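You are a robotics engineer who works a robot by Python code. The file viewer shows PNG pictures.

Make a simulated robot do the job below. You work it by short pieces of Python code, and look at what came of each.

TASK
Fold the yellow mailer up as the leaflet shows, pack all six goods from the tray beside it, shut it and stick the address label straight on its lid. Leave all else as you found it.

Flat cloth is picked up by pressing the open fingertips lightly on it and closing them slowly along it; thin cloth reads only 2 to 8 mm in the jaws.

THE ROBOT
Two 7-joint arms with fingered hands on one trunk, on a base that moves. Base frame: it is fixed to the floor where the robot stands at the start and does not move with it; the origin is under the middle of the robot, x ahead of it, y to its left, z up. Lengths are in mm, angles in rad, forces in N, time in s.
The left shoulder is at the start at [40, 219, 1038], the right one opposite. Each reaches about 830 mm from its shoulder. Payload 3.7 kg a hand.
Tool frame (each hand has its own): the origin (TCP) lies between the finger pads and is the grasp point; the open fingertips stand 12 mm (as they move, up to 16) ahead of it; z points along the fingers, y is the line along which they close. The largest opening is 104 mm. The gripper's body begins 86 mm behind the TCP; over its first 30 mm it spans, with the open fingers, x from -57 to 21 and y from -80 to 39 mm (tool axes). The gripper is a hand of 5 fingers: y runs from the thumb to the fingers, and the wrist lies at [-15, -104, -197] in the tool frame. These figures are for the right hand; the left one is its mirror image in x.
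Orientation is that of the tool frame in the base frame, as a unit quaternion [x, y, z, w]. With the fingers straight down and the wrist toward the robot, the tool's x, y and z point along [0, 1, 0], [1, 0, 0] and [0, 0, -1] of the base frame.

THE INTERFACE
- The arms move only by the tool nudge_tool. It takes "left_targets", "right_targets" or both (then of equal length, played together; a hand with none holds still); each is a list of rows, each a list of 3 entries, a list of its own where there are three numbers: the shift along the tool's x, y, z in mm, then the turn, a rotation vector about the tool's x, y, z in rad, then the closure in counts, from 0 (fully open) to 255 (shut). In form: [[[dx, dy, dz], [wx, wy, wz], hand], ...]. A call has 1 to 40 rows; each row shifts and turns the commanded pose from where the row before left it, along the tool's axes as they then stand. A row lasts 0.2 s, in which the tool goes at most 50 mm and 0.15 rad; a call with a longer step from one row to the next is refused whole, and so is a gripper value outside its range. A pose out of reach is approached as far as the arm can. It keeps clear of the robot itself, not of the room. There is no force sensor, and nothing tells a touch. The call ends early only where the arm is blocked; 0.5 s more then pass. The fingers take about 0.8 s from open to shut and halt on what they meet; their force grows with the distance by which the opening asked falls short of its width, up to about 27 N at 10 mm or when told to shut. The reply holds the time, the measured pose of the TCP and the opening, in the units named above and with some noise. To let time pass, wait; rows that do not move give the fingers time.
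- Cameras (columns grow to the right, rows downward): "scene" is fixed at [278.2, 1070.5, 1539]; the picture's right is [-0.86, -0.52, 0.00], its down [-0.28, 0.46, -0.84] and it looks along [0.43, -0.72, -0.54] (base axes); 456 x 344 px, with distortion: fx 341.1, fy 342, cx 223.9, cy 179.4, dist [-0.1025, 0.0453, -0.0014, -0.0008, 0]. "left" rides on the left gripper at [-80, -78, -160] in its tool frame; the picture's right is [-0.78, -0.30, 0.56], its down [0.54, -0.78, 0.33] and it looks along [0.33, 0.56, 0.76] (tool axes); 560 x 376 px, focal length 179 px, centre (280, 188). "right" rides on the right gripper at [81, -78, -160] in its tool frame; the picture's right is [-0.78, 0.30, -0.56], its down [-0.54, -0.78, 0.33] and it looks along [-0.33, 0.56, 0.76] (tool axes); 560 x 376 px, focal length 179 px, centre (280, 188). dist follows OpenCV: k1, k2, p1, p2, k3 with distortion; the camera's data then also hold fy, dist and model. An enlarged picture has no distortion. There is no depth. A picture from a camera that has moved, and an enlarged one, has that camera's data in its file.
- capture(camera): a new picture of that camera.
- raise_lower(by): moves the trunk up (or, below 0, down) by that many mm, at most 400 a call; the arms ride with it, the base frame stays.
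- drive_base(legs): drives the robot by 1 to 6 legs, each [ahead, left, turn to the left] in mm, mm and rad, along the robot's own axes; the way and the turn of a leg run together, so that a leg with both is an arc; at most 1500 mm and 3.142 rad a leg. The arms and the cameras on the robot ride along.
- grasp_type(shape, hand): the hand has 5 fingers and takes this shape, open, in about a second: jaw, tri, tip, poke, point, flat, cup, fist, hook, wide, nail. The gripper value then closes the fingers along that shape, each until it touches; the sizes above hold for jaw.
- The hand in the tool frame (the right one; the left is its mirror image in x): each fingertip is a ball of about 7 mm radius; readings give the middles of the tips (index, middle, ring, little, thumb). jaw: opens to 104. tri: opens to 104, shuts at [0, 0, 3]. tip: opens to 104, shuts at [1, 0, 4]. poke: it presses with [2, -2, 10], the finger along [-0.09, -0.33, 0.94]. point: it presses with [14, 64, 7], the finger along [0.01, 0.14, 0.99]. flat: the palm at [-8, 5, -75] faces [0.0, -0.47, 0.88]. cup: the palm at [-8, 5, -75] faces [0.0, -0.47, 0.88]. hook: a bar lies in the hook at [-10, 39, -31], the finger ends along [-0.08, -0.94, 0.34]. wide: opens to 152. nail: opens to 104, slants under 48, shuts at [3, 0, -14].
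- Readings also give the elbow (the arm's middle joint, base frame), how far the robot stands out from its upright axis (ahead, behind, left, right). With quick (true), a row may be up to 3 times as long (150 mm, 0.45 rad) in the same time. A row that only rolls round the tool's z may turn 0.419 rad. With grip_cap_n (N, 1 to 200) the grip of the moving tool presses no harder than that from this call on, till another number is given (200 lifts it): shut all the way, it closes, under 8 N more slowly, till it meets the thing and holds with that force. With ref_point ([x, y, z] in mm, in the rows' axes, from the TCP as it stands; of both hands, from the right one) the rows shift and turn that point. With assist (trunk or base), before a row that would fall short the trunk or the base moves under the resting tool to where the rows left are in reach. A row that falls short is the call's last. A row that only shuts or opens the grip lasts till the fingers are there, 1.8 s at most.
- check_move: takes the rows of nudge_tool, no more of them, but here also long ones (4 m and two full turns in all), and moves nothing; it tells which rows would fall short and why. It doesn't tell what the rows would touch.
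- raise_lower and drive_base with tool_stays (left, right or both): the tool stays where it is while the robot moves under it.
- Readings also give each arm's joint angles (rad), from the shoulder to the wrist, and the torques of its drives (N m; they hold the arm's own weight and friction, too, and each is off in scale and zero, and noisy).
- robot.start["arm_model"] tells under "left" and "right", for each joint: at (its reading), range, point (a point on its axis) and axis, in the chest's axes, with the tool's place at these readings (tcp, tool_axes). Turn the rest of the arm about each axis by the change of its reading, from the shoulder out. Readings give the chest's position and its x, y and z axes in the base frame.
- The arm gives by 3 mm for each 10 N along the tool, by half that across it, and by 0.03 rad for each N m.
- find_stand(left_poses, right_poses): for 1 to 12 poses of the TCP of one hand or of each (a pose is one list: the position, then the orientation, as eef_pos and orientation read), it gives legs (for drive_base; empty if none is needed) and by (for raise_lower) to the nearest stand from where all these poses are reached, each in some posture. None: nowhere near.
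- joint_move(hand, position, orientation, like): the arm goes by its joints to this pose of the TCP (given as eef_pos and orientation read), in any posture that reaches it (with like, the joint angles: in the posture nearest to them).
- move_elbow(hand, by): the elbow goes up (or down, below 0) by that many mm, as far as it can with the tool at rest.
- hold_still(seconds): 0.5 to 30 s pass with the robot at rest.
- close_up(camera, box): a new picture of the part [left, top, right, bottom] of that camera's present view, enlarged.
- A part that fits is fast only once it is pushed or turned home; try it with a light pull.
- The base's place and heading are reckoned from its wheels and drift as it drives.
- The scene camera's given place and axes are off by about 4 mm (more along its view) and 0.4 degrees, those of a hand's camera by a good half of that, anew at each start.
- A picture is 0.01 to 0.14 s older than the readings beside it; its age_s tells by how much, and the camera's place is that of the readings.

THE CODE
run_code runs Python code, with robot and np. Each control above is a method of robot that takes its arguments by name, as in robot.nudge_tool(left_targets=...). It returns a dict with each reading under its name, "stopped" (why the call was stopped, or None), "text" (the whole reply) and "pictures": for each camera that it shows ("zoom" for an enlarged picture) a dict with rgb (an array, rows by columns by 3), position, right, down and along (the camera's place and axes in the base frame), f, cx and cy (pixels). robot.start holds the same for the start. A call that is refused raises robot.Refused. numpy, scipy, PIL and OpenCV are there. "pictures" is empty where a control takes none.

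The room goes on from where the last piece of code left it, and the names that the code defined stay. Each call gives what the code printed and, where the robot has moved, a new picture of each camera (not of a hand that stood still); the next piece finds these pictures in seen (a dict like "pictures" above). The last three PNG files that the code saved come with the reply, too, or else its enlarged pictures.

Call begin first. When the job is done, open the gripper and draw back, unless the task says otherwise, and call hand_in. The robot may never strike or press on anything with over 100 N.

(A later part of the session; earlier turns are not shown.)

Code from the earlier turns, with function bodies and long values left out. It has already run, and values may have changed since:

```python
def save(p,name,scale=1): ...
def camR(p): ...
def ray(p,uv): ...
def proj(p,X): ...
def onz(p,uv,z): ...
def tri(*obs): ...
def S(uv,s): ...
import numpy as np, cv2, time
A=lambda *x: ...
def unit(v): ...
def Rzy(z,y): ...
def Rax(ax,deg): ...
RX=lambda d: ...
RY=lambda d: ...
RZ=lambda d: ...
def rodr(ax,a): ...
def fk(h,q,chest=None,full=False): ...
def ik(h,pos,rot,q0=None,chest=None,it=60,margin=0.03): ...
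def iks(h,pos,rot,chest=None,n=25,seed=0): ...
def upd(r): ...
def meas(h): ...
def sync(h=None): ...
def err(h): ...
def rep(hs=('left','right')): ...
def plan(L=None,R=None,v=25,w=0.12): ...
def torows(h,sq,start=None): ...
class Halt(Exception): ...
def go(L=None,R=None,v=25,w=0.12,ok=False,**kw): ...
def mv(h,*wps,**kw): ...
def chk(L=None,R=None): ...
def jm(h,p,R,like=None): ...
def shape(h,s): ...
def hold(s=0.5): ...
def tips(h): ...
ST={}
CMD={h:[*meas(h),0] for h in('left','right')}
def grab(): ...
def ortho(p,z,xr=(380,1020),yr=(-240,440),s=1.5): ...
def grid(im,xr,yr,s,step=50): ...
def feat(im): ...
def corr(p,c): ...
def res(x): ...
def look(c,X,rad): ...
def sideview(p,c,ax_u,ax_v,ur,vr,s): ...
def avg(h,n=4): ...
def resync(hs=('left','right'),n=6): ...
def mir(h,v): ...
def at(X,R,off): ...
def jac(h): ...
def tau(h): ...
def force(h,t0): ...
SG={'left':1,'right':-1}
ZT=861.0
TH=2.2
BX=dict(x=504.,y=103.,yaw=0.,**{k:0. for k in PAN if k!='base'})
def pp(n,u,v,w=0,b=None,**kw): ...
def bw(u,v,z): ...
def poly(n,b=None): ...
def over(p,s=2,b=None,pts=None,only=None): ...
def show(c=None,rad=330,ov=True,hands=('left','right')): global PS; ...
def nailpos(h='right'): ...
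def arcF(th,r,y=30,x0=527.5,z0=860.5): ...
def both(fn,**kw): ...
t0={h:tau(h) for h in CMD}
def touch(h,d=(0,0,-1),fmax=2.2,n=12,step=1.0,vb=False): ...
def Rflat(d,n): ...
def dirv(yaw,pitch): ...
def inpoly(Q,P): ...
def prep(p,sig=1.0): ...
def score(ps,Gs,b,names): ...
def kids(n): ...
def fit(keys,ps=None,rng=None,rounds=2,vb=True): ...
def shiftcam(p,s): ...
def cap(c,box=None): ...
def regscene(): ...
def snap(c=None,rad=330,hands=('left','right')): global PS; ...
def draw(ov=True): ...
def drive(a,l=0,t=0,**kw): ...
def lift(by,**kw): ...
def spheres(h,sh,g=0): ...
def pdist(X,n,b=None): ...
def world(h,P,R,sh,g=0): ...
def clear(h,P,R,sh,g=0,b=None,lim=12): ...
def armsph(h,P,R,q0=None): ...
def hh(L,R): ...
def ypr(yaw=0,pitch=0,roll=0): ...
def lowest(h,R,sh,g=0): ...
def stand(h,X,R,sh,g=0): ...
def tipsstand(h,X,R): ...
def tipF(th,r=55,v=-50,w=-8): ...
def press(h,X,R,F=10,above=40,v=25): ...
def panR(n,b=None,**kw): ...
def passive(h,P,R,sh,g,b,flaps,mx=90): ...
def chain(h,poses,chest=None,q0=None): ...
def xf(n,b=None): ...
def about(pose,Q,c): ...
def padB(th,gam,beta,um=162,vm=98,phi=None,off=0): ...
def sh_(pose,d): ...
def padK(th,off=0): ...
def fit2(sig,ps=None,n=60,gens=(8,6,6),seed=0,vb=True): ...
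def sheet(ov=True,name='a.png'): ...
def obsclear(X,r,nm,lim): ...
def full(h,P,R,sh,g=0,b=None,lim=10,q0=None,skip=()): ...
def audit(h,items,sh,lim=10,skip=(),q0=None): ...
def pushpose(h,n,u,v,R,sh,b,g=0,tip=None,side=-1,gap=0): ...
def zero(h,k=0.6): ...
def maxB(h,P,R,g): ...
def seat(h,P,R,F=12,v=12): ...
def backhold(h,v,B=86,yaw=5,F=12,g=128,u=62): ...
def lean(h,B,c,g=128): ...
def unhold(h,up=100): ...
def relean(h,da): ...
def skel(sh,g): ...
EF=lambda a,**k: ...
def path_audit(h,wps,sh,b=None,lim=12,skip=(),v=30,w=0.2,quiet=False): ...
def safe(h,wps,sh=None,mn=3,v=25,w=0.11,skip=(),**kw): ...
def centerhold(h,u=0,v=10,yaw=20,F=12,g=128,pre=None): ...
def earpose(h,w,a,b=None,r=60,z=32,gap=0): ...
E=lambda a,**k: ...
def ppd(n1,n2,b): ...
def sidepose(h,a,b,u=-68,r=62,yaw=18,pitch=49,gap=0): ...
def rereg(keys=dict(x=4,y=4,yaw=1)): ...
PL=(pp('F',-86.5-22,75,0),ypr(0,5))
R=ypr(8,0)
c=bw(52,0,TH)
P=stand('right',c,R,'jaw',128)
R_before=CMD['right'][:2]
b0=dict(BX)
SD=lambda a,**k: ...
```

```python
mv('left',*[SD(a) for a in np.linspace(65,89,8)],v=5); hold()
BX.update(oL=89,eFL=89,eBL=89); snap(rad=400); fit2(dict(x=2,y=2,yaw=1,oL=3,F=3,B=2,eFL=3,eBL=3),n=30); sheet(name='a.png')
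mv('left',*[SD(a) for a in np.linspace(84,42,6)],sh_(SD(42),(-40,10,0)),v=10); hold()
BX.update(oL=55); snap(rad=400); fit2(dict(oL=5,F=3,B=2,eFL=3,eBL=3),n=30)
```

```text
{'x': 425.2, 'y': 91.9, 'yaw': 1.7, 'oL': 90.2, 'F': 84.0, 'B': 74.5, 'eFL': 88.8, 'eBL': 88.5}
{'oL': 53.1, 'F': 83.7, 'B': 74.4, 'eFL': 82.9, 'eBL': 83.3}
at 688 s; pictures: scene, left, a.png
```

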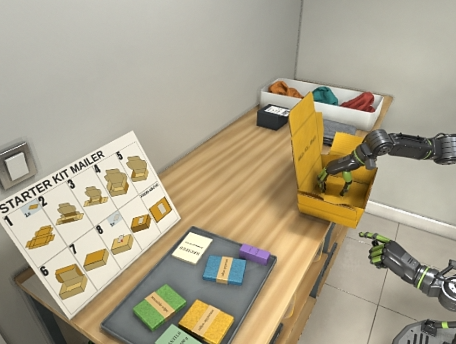

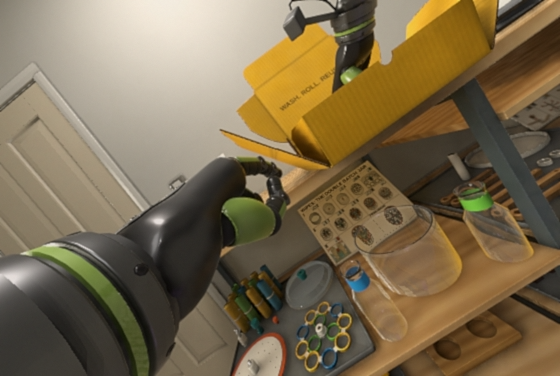

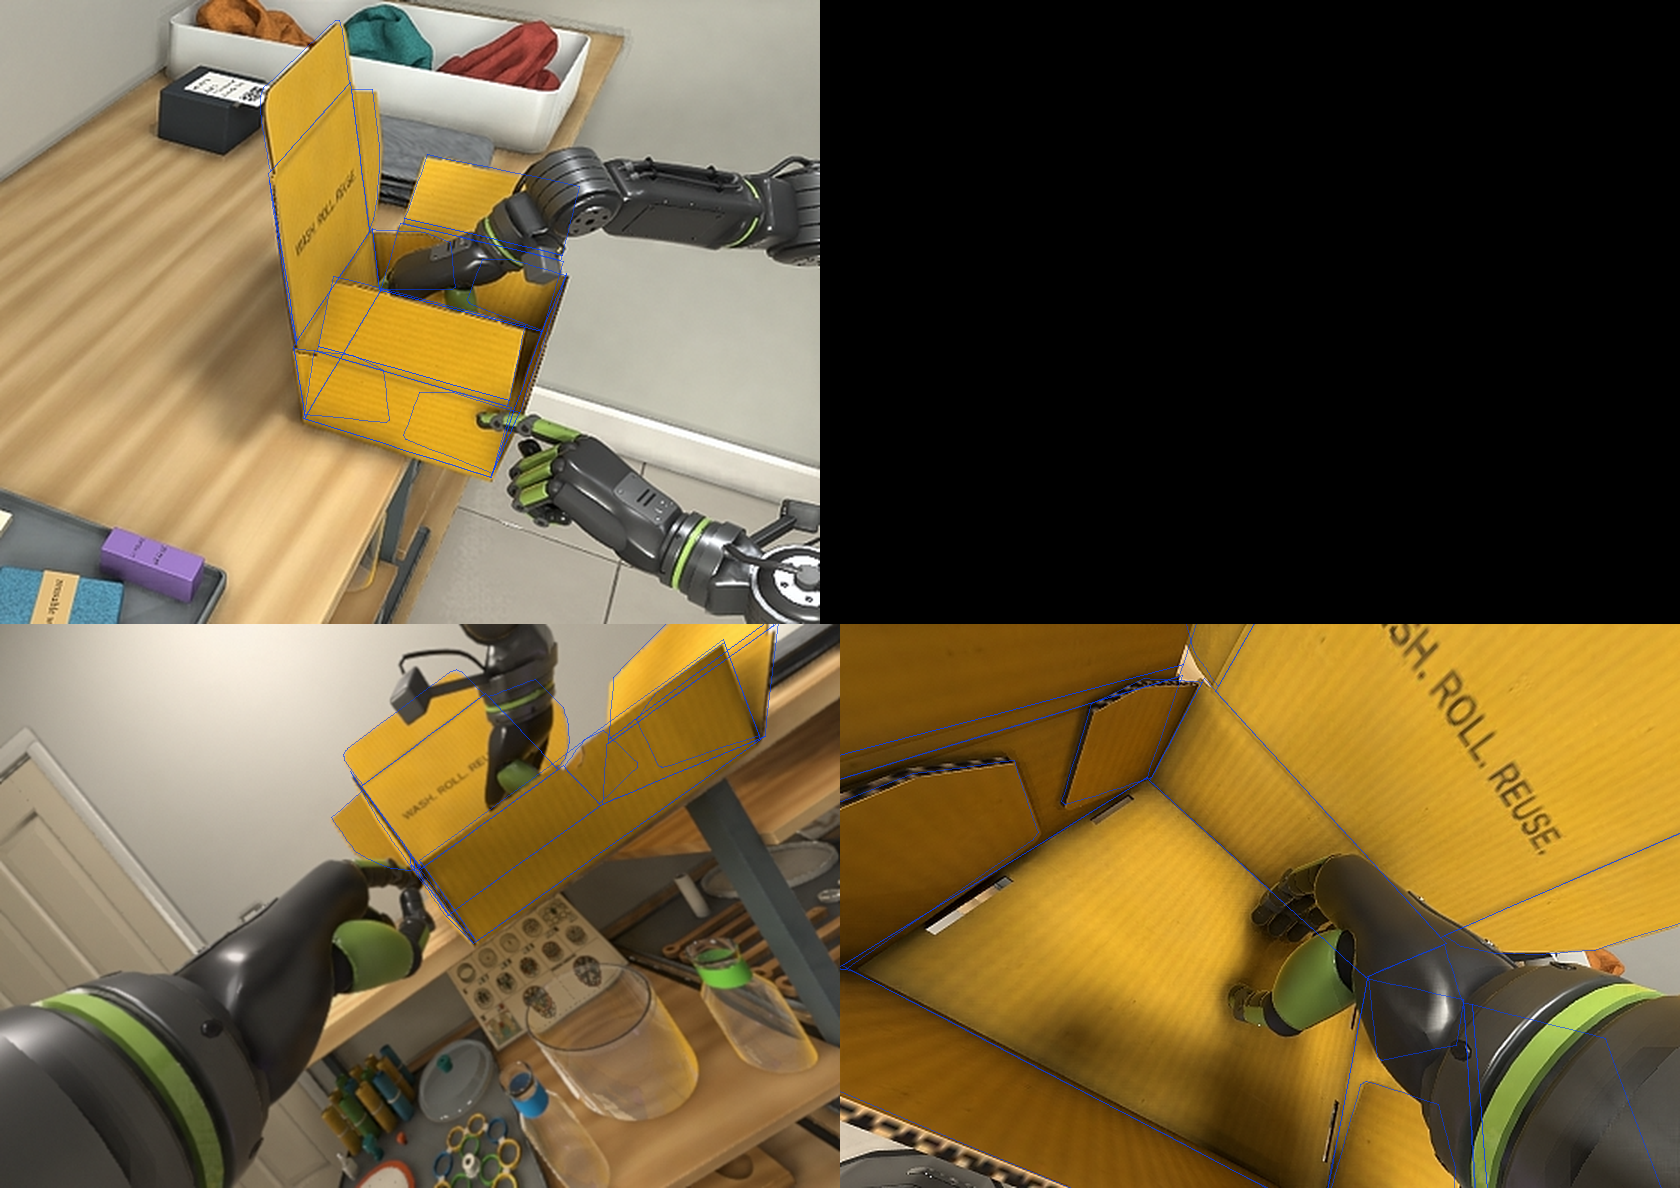

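```python
unhold('right',115)
safe('right',[(bw(-120,-60,170),ypr(20,10)),(bw(-190,-140,90),ypr(30,25))]); shape('right','point')
def fpose(h,v,z=22,gap=0,yaw=25): return pushpose(h,'F',-86.5-z,v,ypr(-SG[h]*yaw,32),'point',BX,gap=gap)
pl_,pr_=fpose('left',90),fpose('right',-90); print(hh((*pl_,'point',0),(*pr_,'point',0)))
safe('left',[sh_(pl_,(-45,30,10)),sh_(pl_,(-10,0,0))],v=18); safe('right',[sh_(pr_,(-10,0,0))],v=18); zero('left'); zero('right')
go(L=[sh_(pl_,(0,0,0)),sh_(pl_,(88,0,0))],R=[sh_(pr_,(0,0,0)),sh_(pr_,(82,0,0))],v=6); hold()
BX.update(x=BX['x']+85,yaw=0)
go(L=[sh_(pl_,(60,10,10)),(A(330,340,1060),ypr(-20,10))],R=[sh_(pr_,(60,-10,10)),(A(330,-150,1060),ypr(20,10))],v=20)
shape('left','jaw'); shape('right','jaw')
snap(rad=400); fit2(dict(x=5,y=5,yaw=2),n=30)
go(L=[(A(290,380,1100),ypr(-10,0))],R=[(A(290,-190,1100),ypr(10,0))],v=20)
drive(185); rereg(); fit2(dict(B=3,F=3,oL=3,oR=3),n=24); sheet(name='a.png')
```

```text
right path: ikerr 0.000 margin 0.08 {}
(166, 'index3', 'index3')
left path: ikerr 0.000 margin 0.19 {'F': (10, 'index3')}
right path: ikerr 0.000 margin 0.13 {'F': (10, 'index3')}
{'x': 510.3, 'y': 94.1, 'yaw': -0.9}
drive None [7.4, 100.5, 0.014]
{'x': 513.4, 'y': 94.5, 'yaw': -0.9}
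scene off [ 1.    3.25 -0.26]
{'B': 76.1, 'F': 85.6, 'oL': 51.1, 'oR': 52.5}
at 717 s; pictures: scene, right, left, a.png
```

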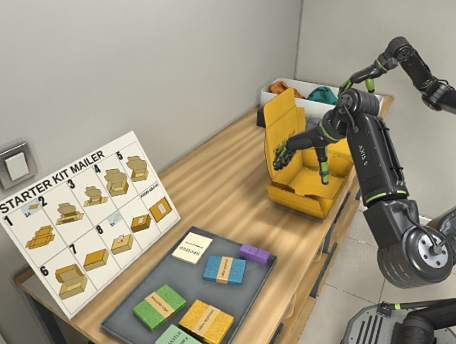

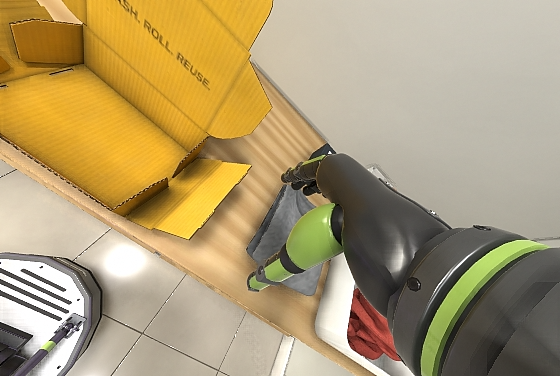

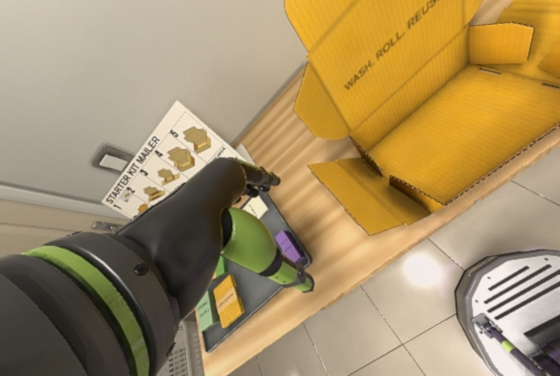

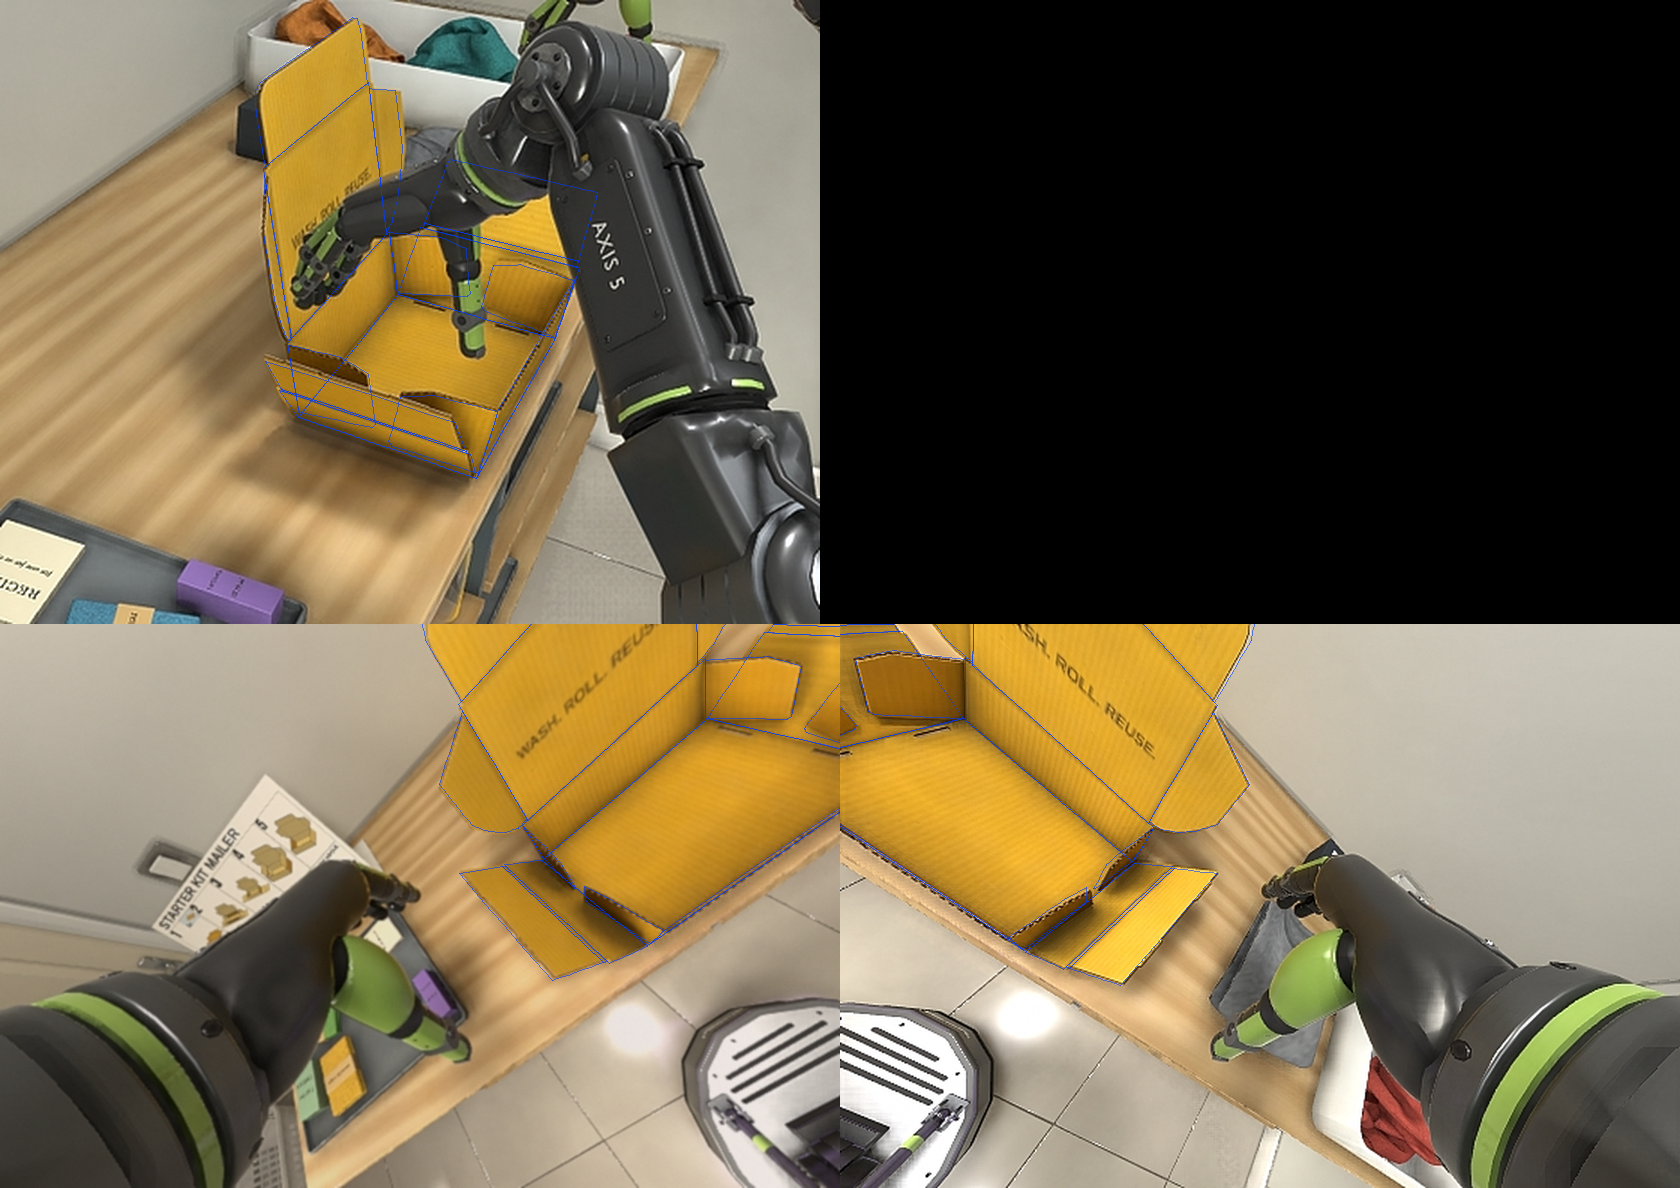

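```python
import inspect
snap(rad=400); sheet(False,'a.png')
p=look('scene',A(900,660,1020),170); save(p,'b.png',2.5)
save(cap('scene'),'c.png',2.5)
print(ST.keys()); rep()
```

```text
dict_keys(['stopped', 'clock', 'left_eef_pos', 'left_orientation', 'left_width', 'left_shape', 'left_fingertips', 'left_joint angles', 'left_joint torques', 'left_elbow', 'right_eef_pos', 'right_orientation', 'right_width', 'right_shape', 'right_fingertips', 'right_joint angles', 'right_joint torques', 'right_elbow', 'trunk travel left (down, up)', 'robot x, y, heading', 'stands out', 'chest position', 'chest axes', "left joints allow a turn about the tool's z of", "right joints allow a turn about the tool's z of", 'right hand out of reach, approached as far as the arm can', 'left hand out of reach, approached as far as the arm can'])
L [ 477.1  379.3 1099.9] err [0. 0. 0.] [0. 0. 0.] w 98.3 q [ 1.3   1.06 -0.76  2.    1.29 -1.62  0.58]
R [ 477.1 -189.2 1098.8] err [0. 0. 0.] [0. 0. 0.] w 102.1 q [ 1.14  1.06 -0.55  2.01  1.24 -1.7   0.56]
at 717 s; pictures: a.png, b.png, c.png
```

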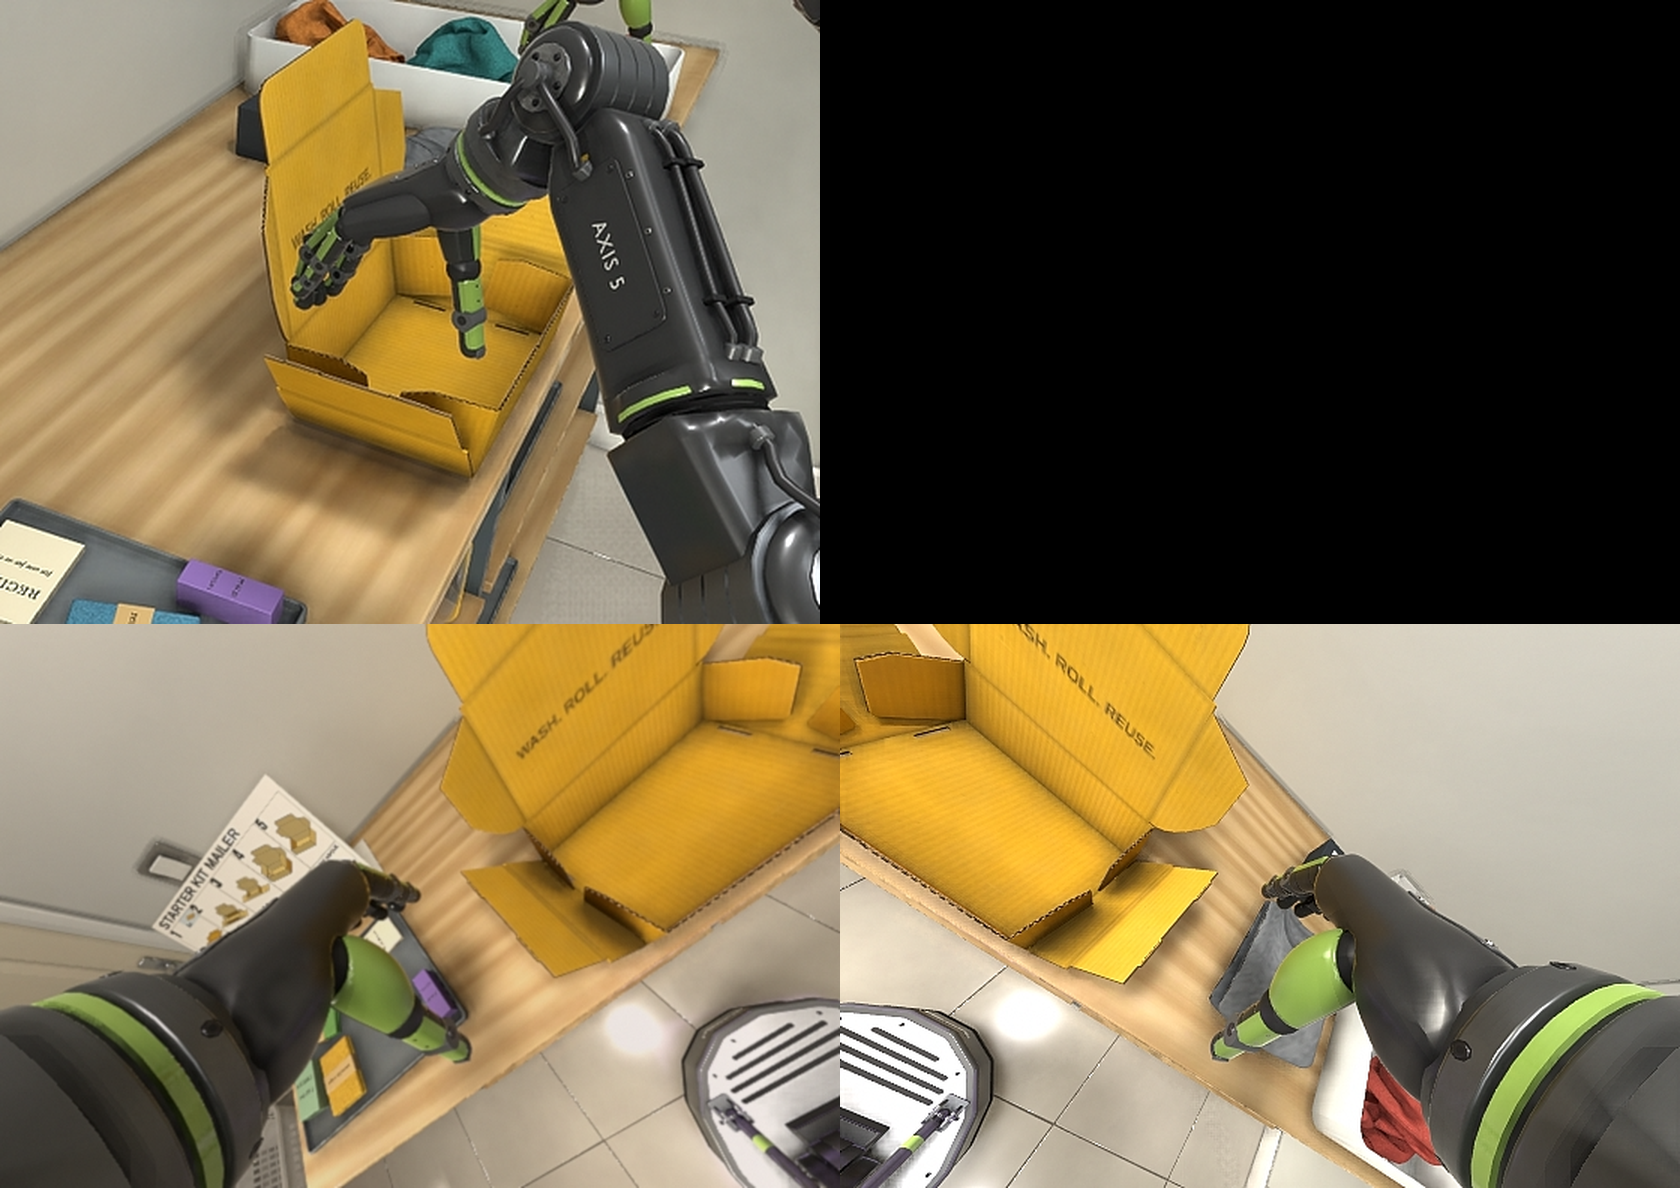

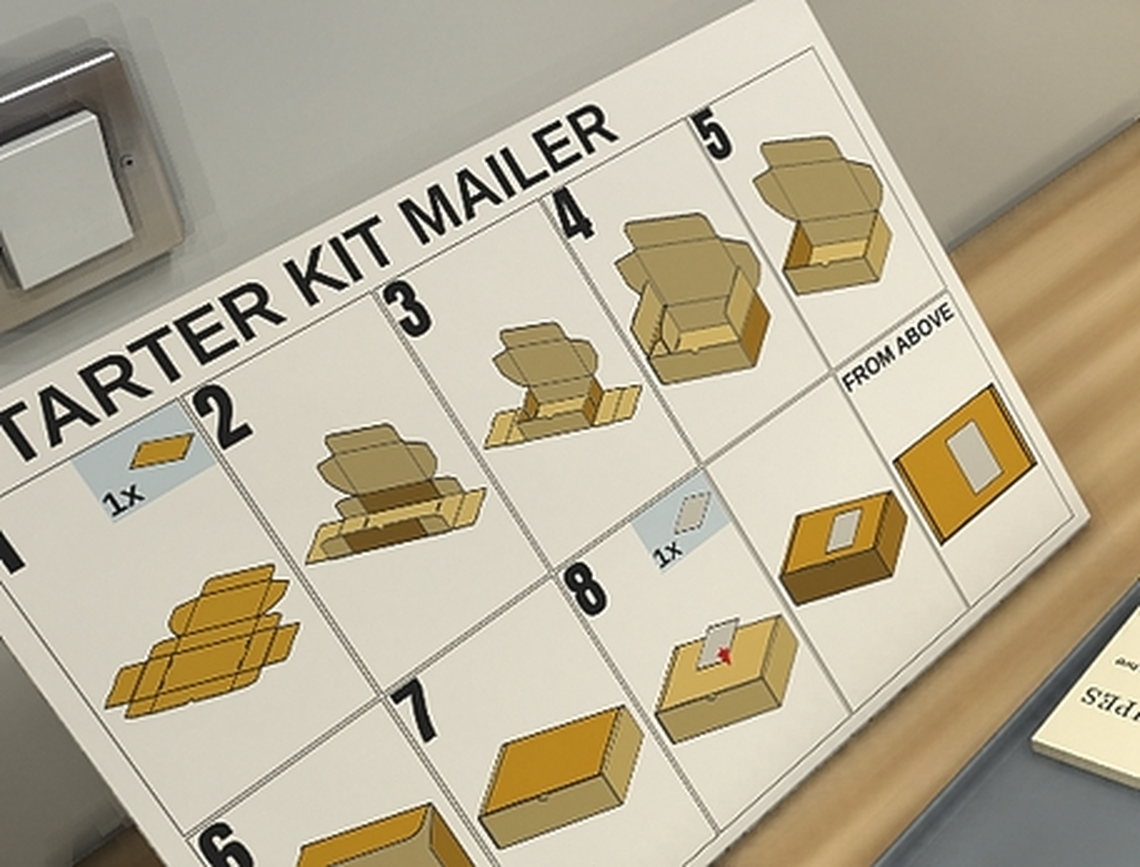

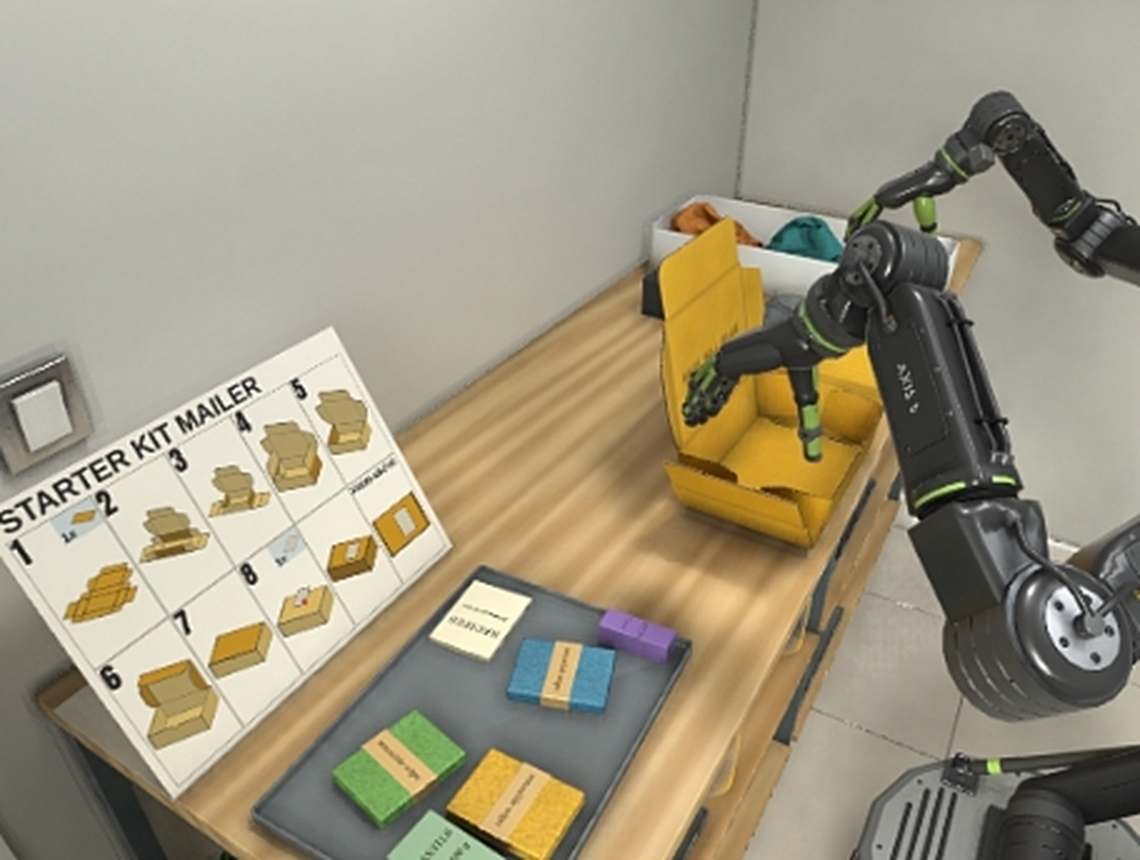

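```python
src='''
def gof(d): return float(np.clip(255*(1-(d-14)/104),0,255))
def rollpose(h,th,psi,r=58,rho=None,g=None,zt=None,u=-8,gap=0,tv=142.6,b=None):
    s=SG[h]; S_='L' if s>0 else 'R'; b=dict(BX if b is None else b,**{'o'+S_:th,'s'+S_:psi/2,'i'+S_:psi/2})
    for e in('eF','eB'):
        if th>80: b[e+S_]=max(b[e+S_],90)
    Pf=pp('i'+S_,u,s*(218.5+r),-(8.1+gap),b)
    if zt is not None:
        Pt=bw(u,s*tv,zt); d=Pf-Pt; rho=np.degrees(np.arctan2(d[2],np.hypot(d[0],d[1]))); g=gof(np.linalg.norm(d))
    R=ypr(-s*90,rho); w=104*(1-g/255); P=at(Pf,R,A(0,w/2+7,4+3*np.sin(np.pi*g/255)))
    return P,R,g,b,rho
'''
exec(src); open('lib12.py','w').write(src)
h='left'
tab=[dict(th=51,psi=0,rho=44,g=0,gap=12),dict(th=51,psi=0,rho=44,g=0),dict(th=70,psi=14,rho=42,g=0),dict(th=90,psi=32,rho=38,g=0),dict(th=90,psi=60,rho=38,g=0),dict(th=90,psi=75,rho=36,g=30),
 dict(th=90,psi=90,zt=46),dict(th=90,psi=103,zt=42),dict(th=90,psi=115,zt=38),dict(th=90,psi=128,zt=34),dict(th=90,psi=140,zt=31),dict(th=90,psi=150,zt=28),dict(th=90,psi=160,zt=26),dict(th=90,psi=170,zt=24),dict(th=90,psi=180,zt=22.5)]
its=[]
Rh=ypr(25,0); Ph=bw(5,-50,TH+11)
for t in tab:
    P,R,g,b,rho=rollpose(h,**t); its.append((f"{t['th']},{t['psi']} rho{rho:.0f} g{g:.0f} P{(P-A(BX['x'],BX['y'],ZT)).round(0)} hh{hh((P,R,'jaw',g),(Ph,Rh,'jaw',128))}",P,R,g,b))
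audit(h,its,'jaw',lim=8)
audit('right',[('hold',Ph,Rh,128,its[6][4])],'jaw',lim=25)
print(ST['left_fingertips'],ST['right_fingertips'])
```

```text
51,0 rho44 g0 P[ -4. 284.  61.] hh(247, 'index3', 'cam') OK m0.28 el0.82 iL:6(middle2) tray:18(thumb2) oil:16(thumb2)
51,0 rho44 g0 P[ -4. 275.  69.] hh(237, 'index3', 'cam') OK m0.32 el0.88 iL:-5(middle2)
70,14 rho42 g0 P[ -5. 223. 102.] hh(181, 'index3', 'cam') OK m0.50 el1.15 iL:0(middle3)
90,32 rho38 g0 P[ -6. 157. 106.] hh(126, 'index3', 'cam') OK m0.62 el1.33 iL:0(middle3)
90,60 rho38 g0 P[ -6. 133.  88.] hh(102, 'middle3', 'palm') OK m0.64 el1.34 iL:0(middle3)
90,75 rho36 g30 P[ -6. 122.  81.] hh(92, 'middle3', 'index1') OK m0.68 el1.36 iL:1(middle3)
90,90 rho33 g81 P[ -6. 111.  75.] hh(86, 'ring3', 'index1') OK m0.74 el1.38 eFL:7(thumb3) oL:4(thumb3) iL:2(middle3)
90,103 rho27 g91 P[ -6. 110.  66.] hh(80, 'middle2', 'index1') OK m0.79 el1.41 eFL:7(thumb3) oL:4(thumb3) iL:2(middle3)
90,115 rho22 g104 P[ -6. 110.  58.] hh(78, 'middle2', 'index1') OK m0.79 el1.43 eFL:7(thumb3) oL:4(thumb3) iL:2(index3)
90,128 rho17 g123 P[ -6. 112.  50.] hh(79, 'middle2', 'index1') OK m0.78 el1.44 eFL:6(thumb3) oL:3(thumb3) iL:2(index3)
90,140 rho12 g144 P[ -6. 115.  44.] hh(81, 'middle1', 'index1') OK m0.77 el1.45 eFL:6(thumb3) oL:3(thumb3) iL:1(index3)
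90,150 rho8 g163 P[ -6. 118.  38.] hh(84, 'middle1', 'index1') OK m0.76 el1.46 eFL:5(thumb3) oL:2(thumb3) iL:1(index3)
90,160 rho5 g185 P[ -6. 122.  34.] hh(89, 'middle1', 'index1') OK m0.74 el1.47 eFL:4(thumb3) oL:1(thumb3) iL:0(index3)
90,170 rho2 g208 P[ -6. 126.  30.] hh(96, 'middle1', 'index1') OK m0.72 el1.47 eFL:4(thumb3) oL:1(thumb3) iL:-1(index3)
90,180 rho-1 g232 P[ -6. 131.  27.] hh(103, 'middle1', 'index1') OK m0.71 el1.47 eFL:1(index3) eBL:2(ring3) oL:0(thumb3) iL:-2(index3)
hold OK m0.67 el1.83 base:0(index3) B:23(ring1) table:2(index3)
[[-5.9, 56.3, 2.9], [11.3, 59.6, 4.2], [27.3, 58.4, 0.4], [41.7, 54.0, -17.4], [0.3, -58.1, 2.1]] [[6.5, 58.2, 3.0], [-11.2, 59.4, 3.4], [-28.5, 58.8, 0.8], [-42.3, 57.9, -18.0], [-0.2, -59.7, 1.1]]
at 717 s; pictures: none, as the robot has not moved
```

```python
zero('left'); zero('right')
P,R,g,b,_=rollpose('left',th=51,psi=0,rho=45,g=0,gap=14)
safe('left',[(A(500,400,1090),ypr(-90,30),0),(P+A(0,28,50),R),(P,R)],mn=3)
centerhold('right',u=5,v=-50,yaw=25,F=16,pre=[(bw(-20,-60,230),ypr(25,0),128)])
zero('left'); rep()
snap(rad=330); sheet(True,'a.png')
```

```text
left path: ikerr 0.001 margin 0.18 {'tray': (16, 'thumb2'), 'oil': (14, 'thumb3'), 'iL': (9, 'middle2'), 'table': (9, 'thumb3')}
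right path: ikerr 0.000 margin 0.22 {}
seat right [ 3.1 -1.  14.7] [ 0.   0.  -9.3]
L [507.8 381.  918.5] err [-0.7  0.5 -0.8] [-0.   0.1  0. ] w 98.3 q [ 0.83  0.69 -0.49  0.78  2.23 -1.79 -1.66]
R [518.9  46.2 874.2] err [1.3 1.7 9.3] [ 0.2 -0.3  0.2] w 52.3 q [ 0.93  0.54 -1.08  1.84  0.67 -1.3   0.69]
at 732 s; pictures: scene, right, left, a.png
```

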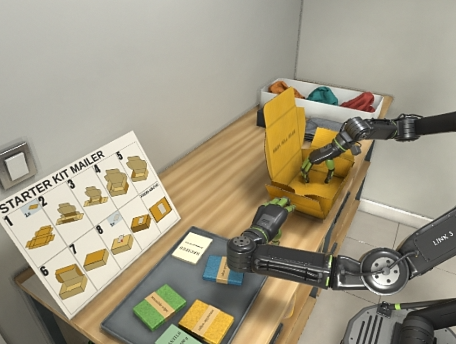

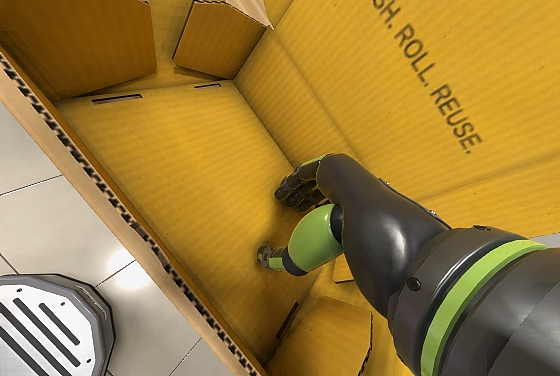

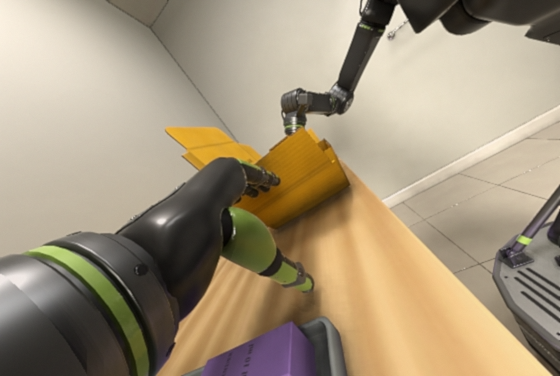

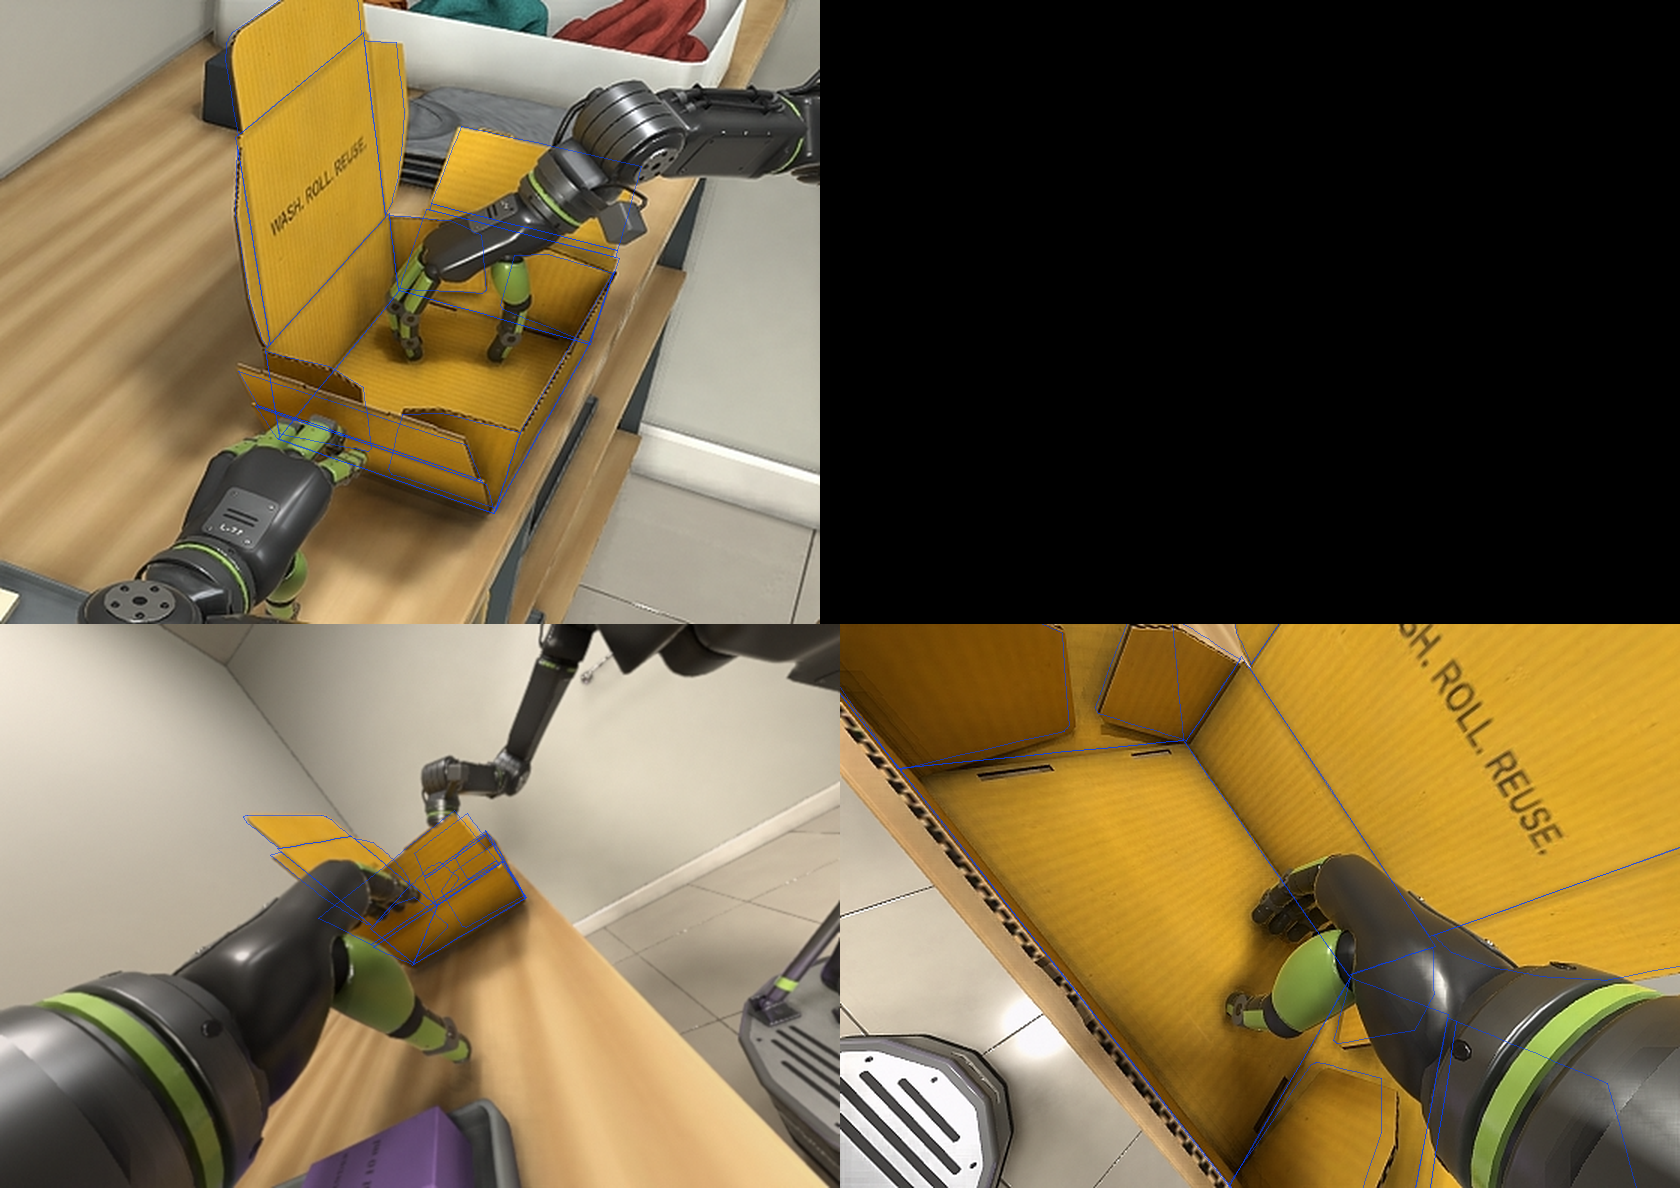

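```python
def rp(h,**t):
    P,R,g,b,_=rollpose(h,**t); return (P,R,g)
t0['left']=tau('left')
mv('left',rp('left',th=51,psi=0,rho=45,g=0),rp('left',th=60,psi=7,rho=43,g=0),rp('left',th=70,psi=14,rho=42,g=0),rp('left',th=80,psi=23,rho=40,g=0),rp('left',th=90,psi=32,rho=38,g=0),v=9)
hold(); rep()
BX.update(oL=90,sL=16,iL=16,eFL=90,eBL=90)
snap(rad=330); fit2(dict(oL=3,sL=8,iL=8,eFL=3,eBL=3,B=2,F=2)); sheet(True,'a.png')
```

```text
L [509.1 250.2 969.3] err [ 1.4 -1.4  2.1] [-0.4  0.  -0.1] w 103.2 q [ 0.8   0.66 -0.55  1.31  2.13 -1.42 -1.28]
R [518.9  46.3 874.2] err [1.3 1.8 9.3] [ 0.2 -0.3  0.1] w 52.0 q [ 0.93  0.54 -1.08  1.84  0.66 -1.31  0.69]
{'oL': 90.6, 'sL': 21.8, 'iL': 15.3, 'eFL': 89.7, 'eBL': 87.8, 'B': 75.7, 'F': 85.7}
at 736 s; pictures: scene, left, a.png
```

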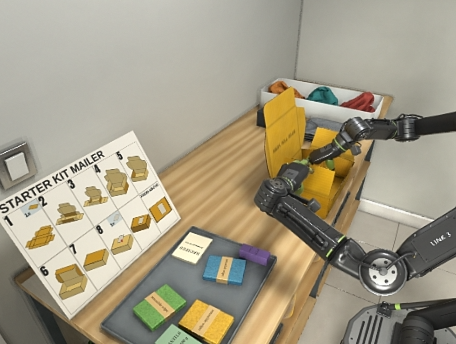

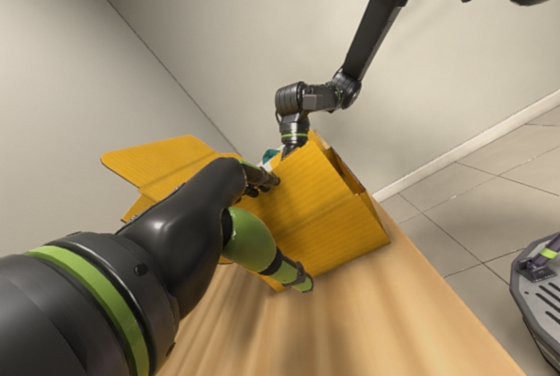

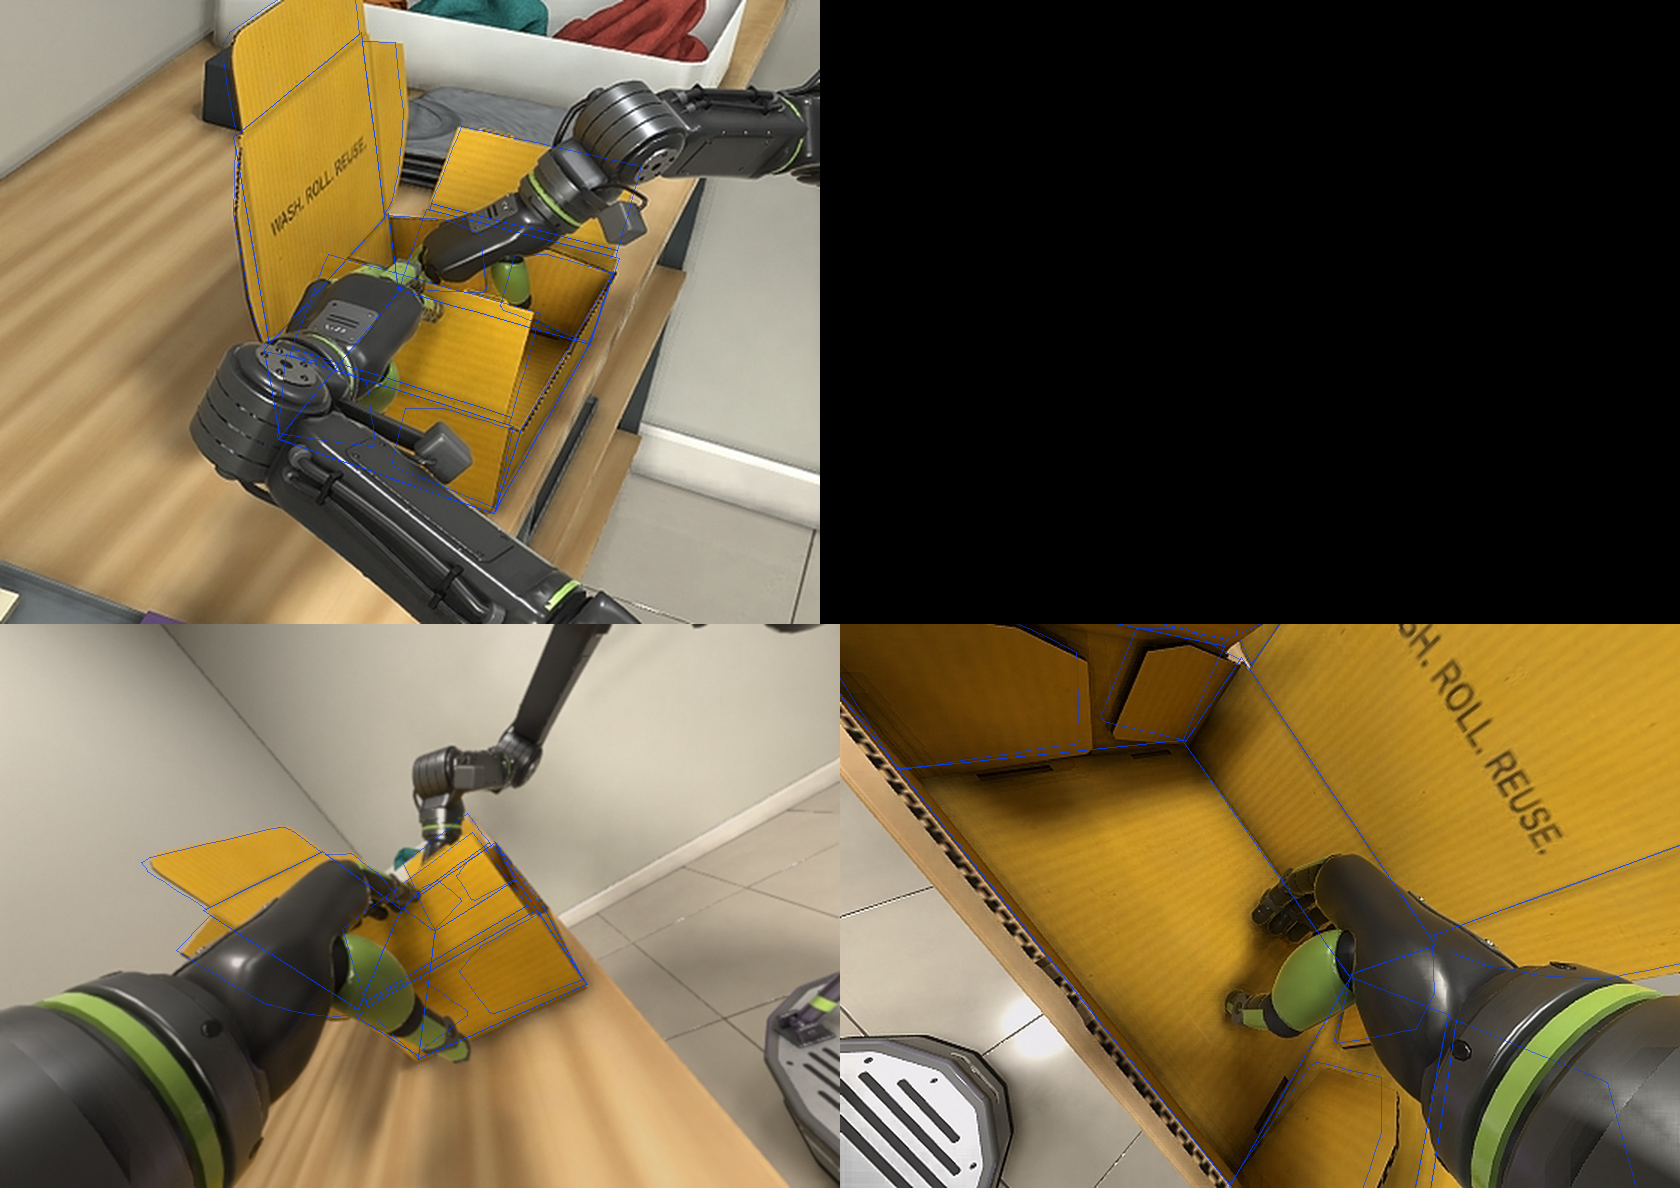

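```python
mv('left',rp('left',th=90,psi=46,rho=38,g=0),rp('left',th=90,psi=60,rho=38,g=0),rp('left',th=90,psi=75,rho=36,g=30),rp('left',th=90,psi=90,zt=46),v=8)
hold(); rep(); print((tips('left')-A(BX['x'],BX['y'],ZT)).round(1))
BX.update(oL=90,sL=45,iL=45,eFL=91,eBL=91)
snap(rad=330); fit2(dict(oL=3,sL=10,iL=10,eFL=3,eBL=3,B=2,F=2)); sheet(True,'a.png')
```

```text
L [506.7 205.1 938.9] err [-0.3 -0.   3.2] [-0.4  0.   0.1] w 62.8 q [ 0.8   0.59 -0.63  1.37  2.   -1.32 -1.22]
R [517.5  45.8 875.4] err [-0.1  1.3 10.5] [ 0.4 -0.1  0.2] w 51.1 q [ 0.93  0.54 -1.08  1.84  0.67 -1.31  0.69]
[[-13.1  76.8  95.5]
 [  3.9  73.   97.7]
 [ 19.6  79.5  96.9]
 [ 35.4  85.1 107.7]
 [ -6.5 139.8  55.4]]
{'oL': 92.4, 'sL': 41.9, 'iL': 43.0, 'eFL': 89.5, 'eBL': 89.6, 'B': 78.7, 'F': 85.2}
at 740 s; pictures: scene, left, a.png
```

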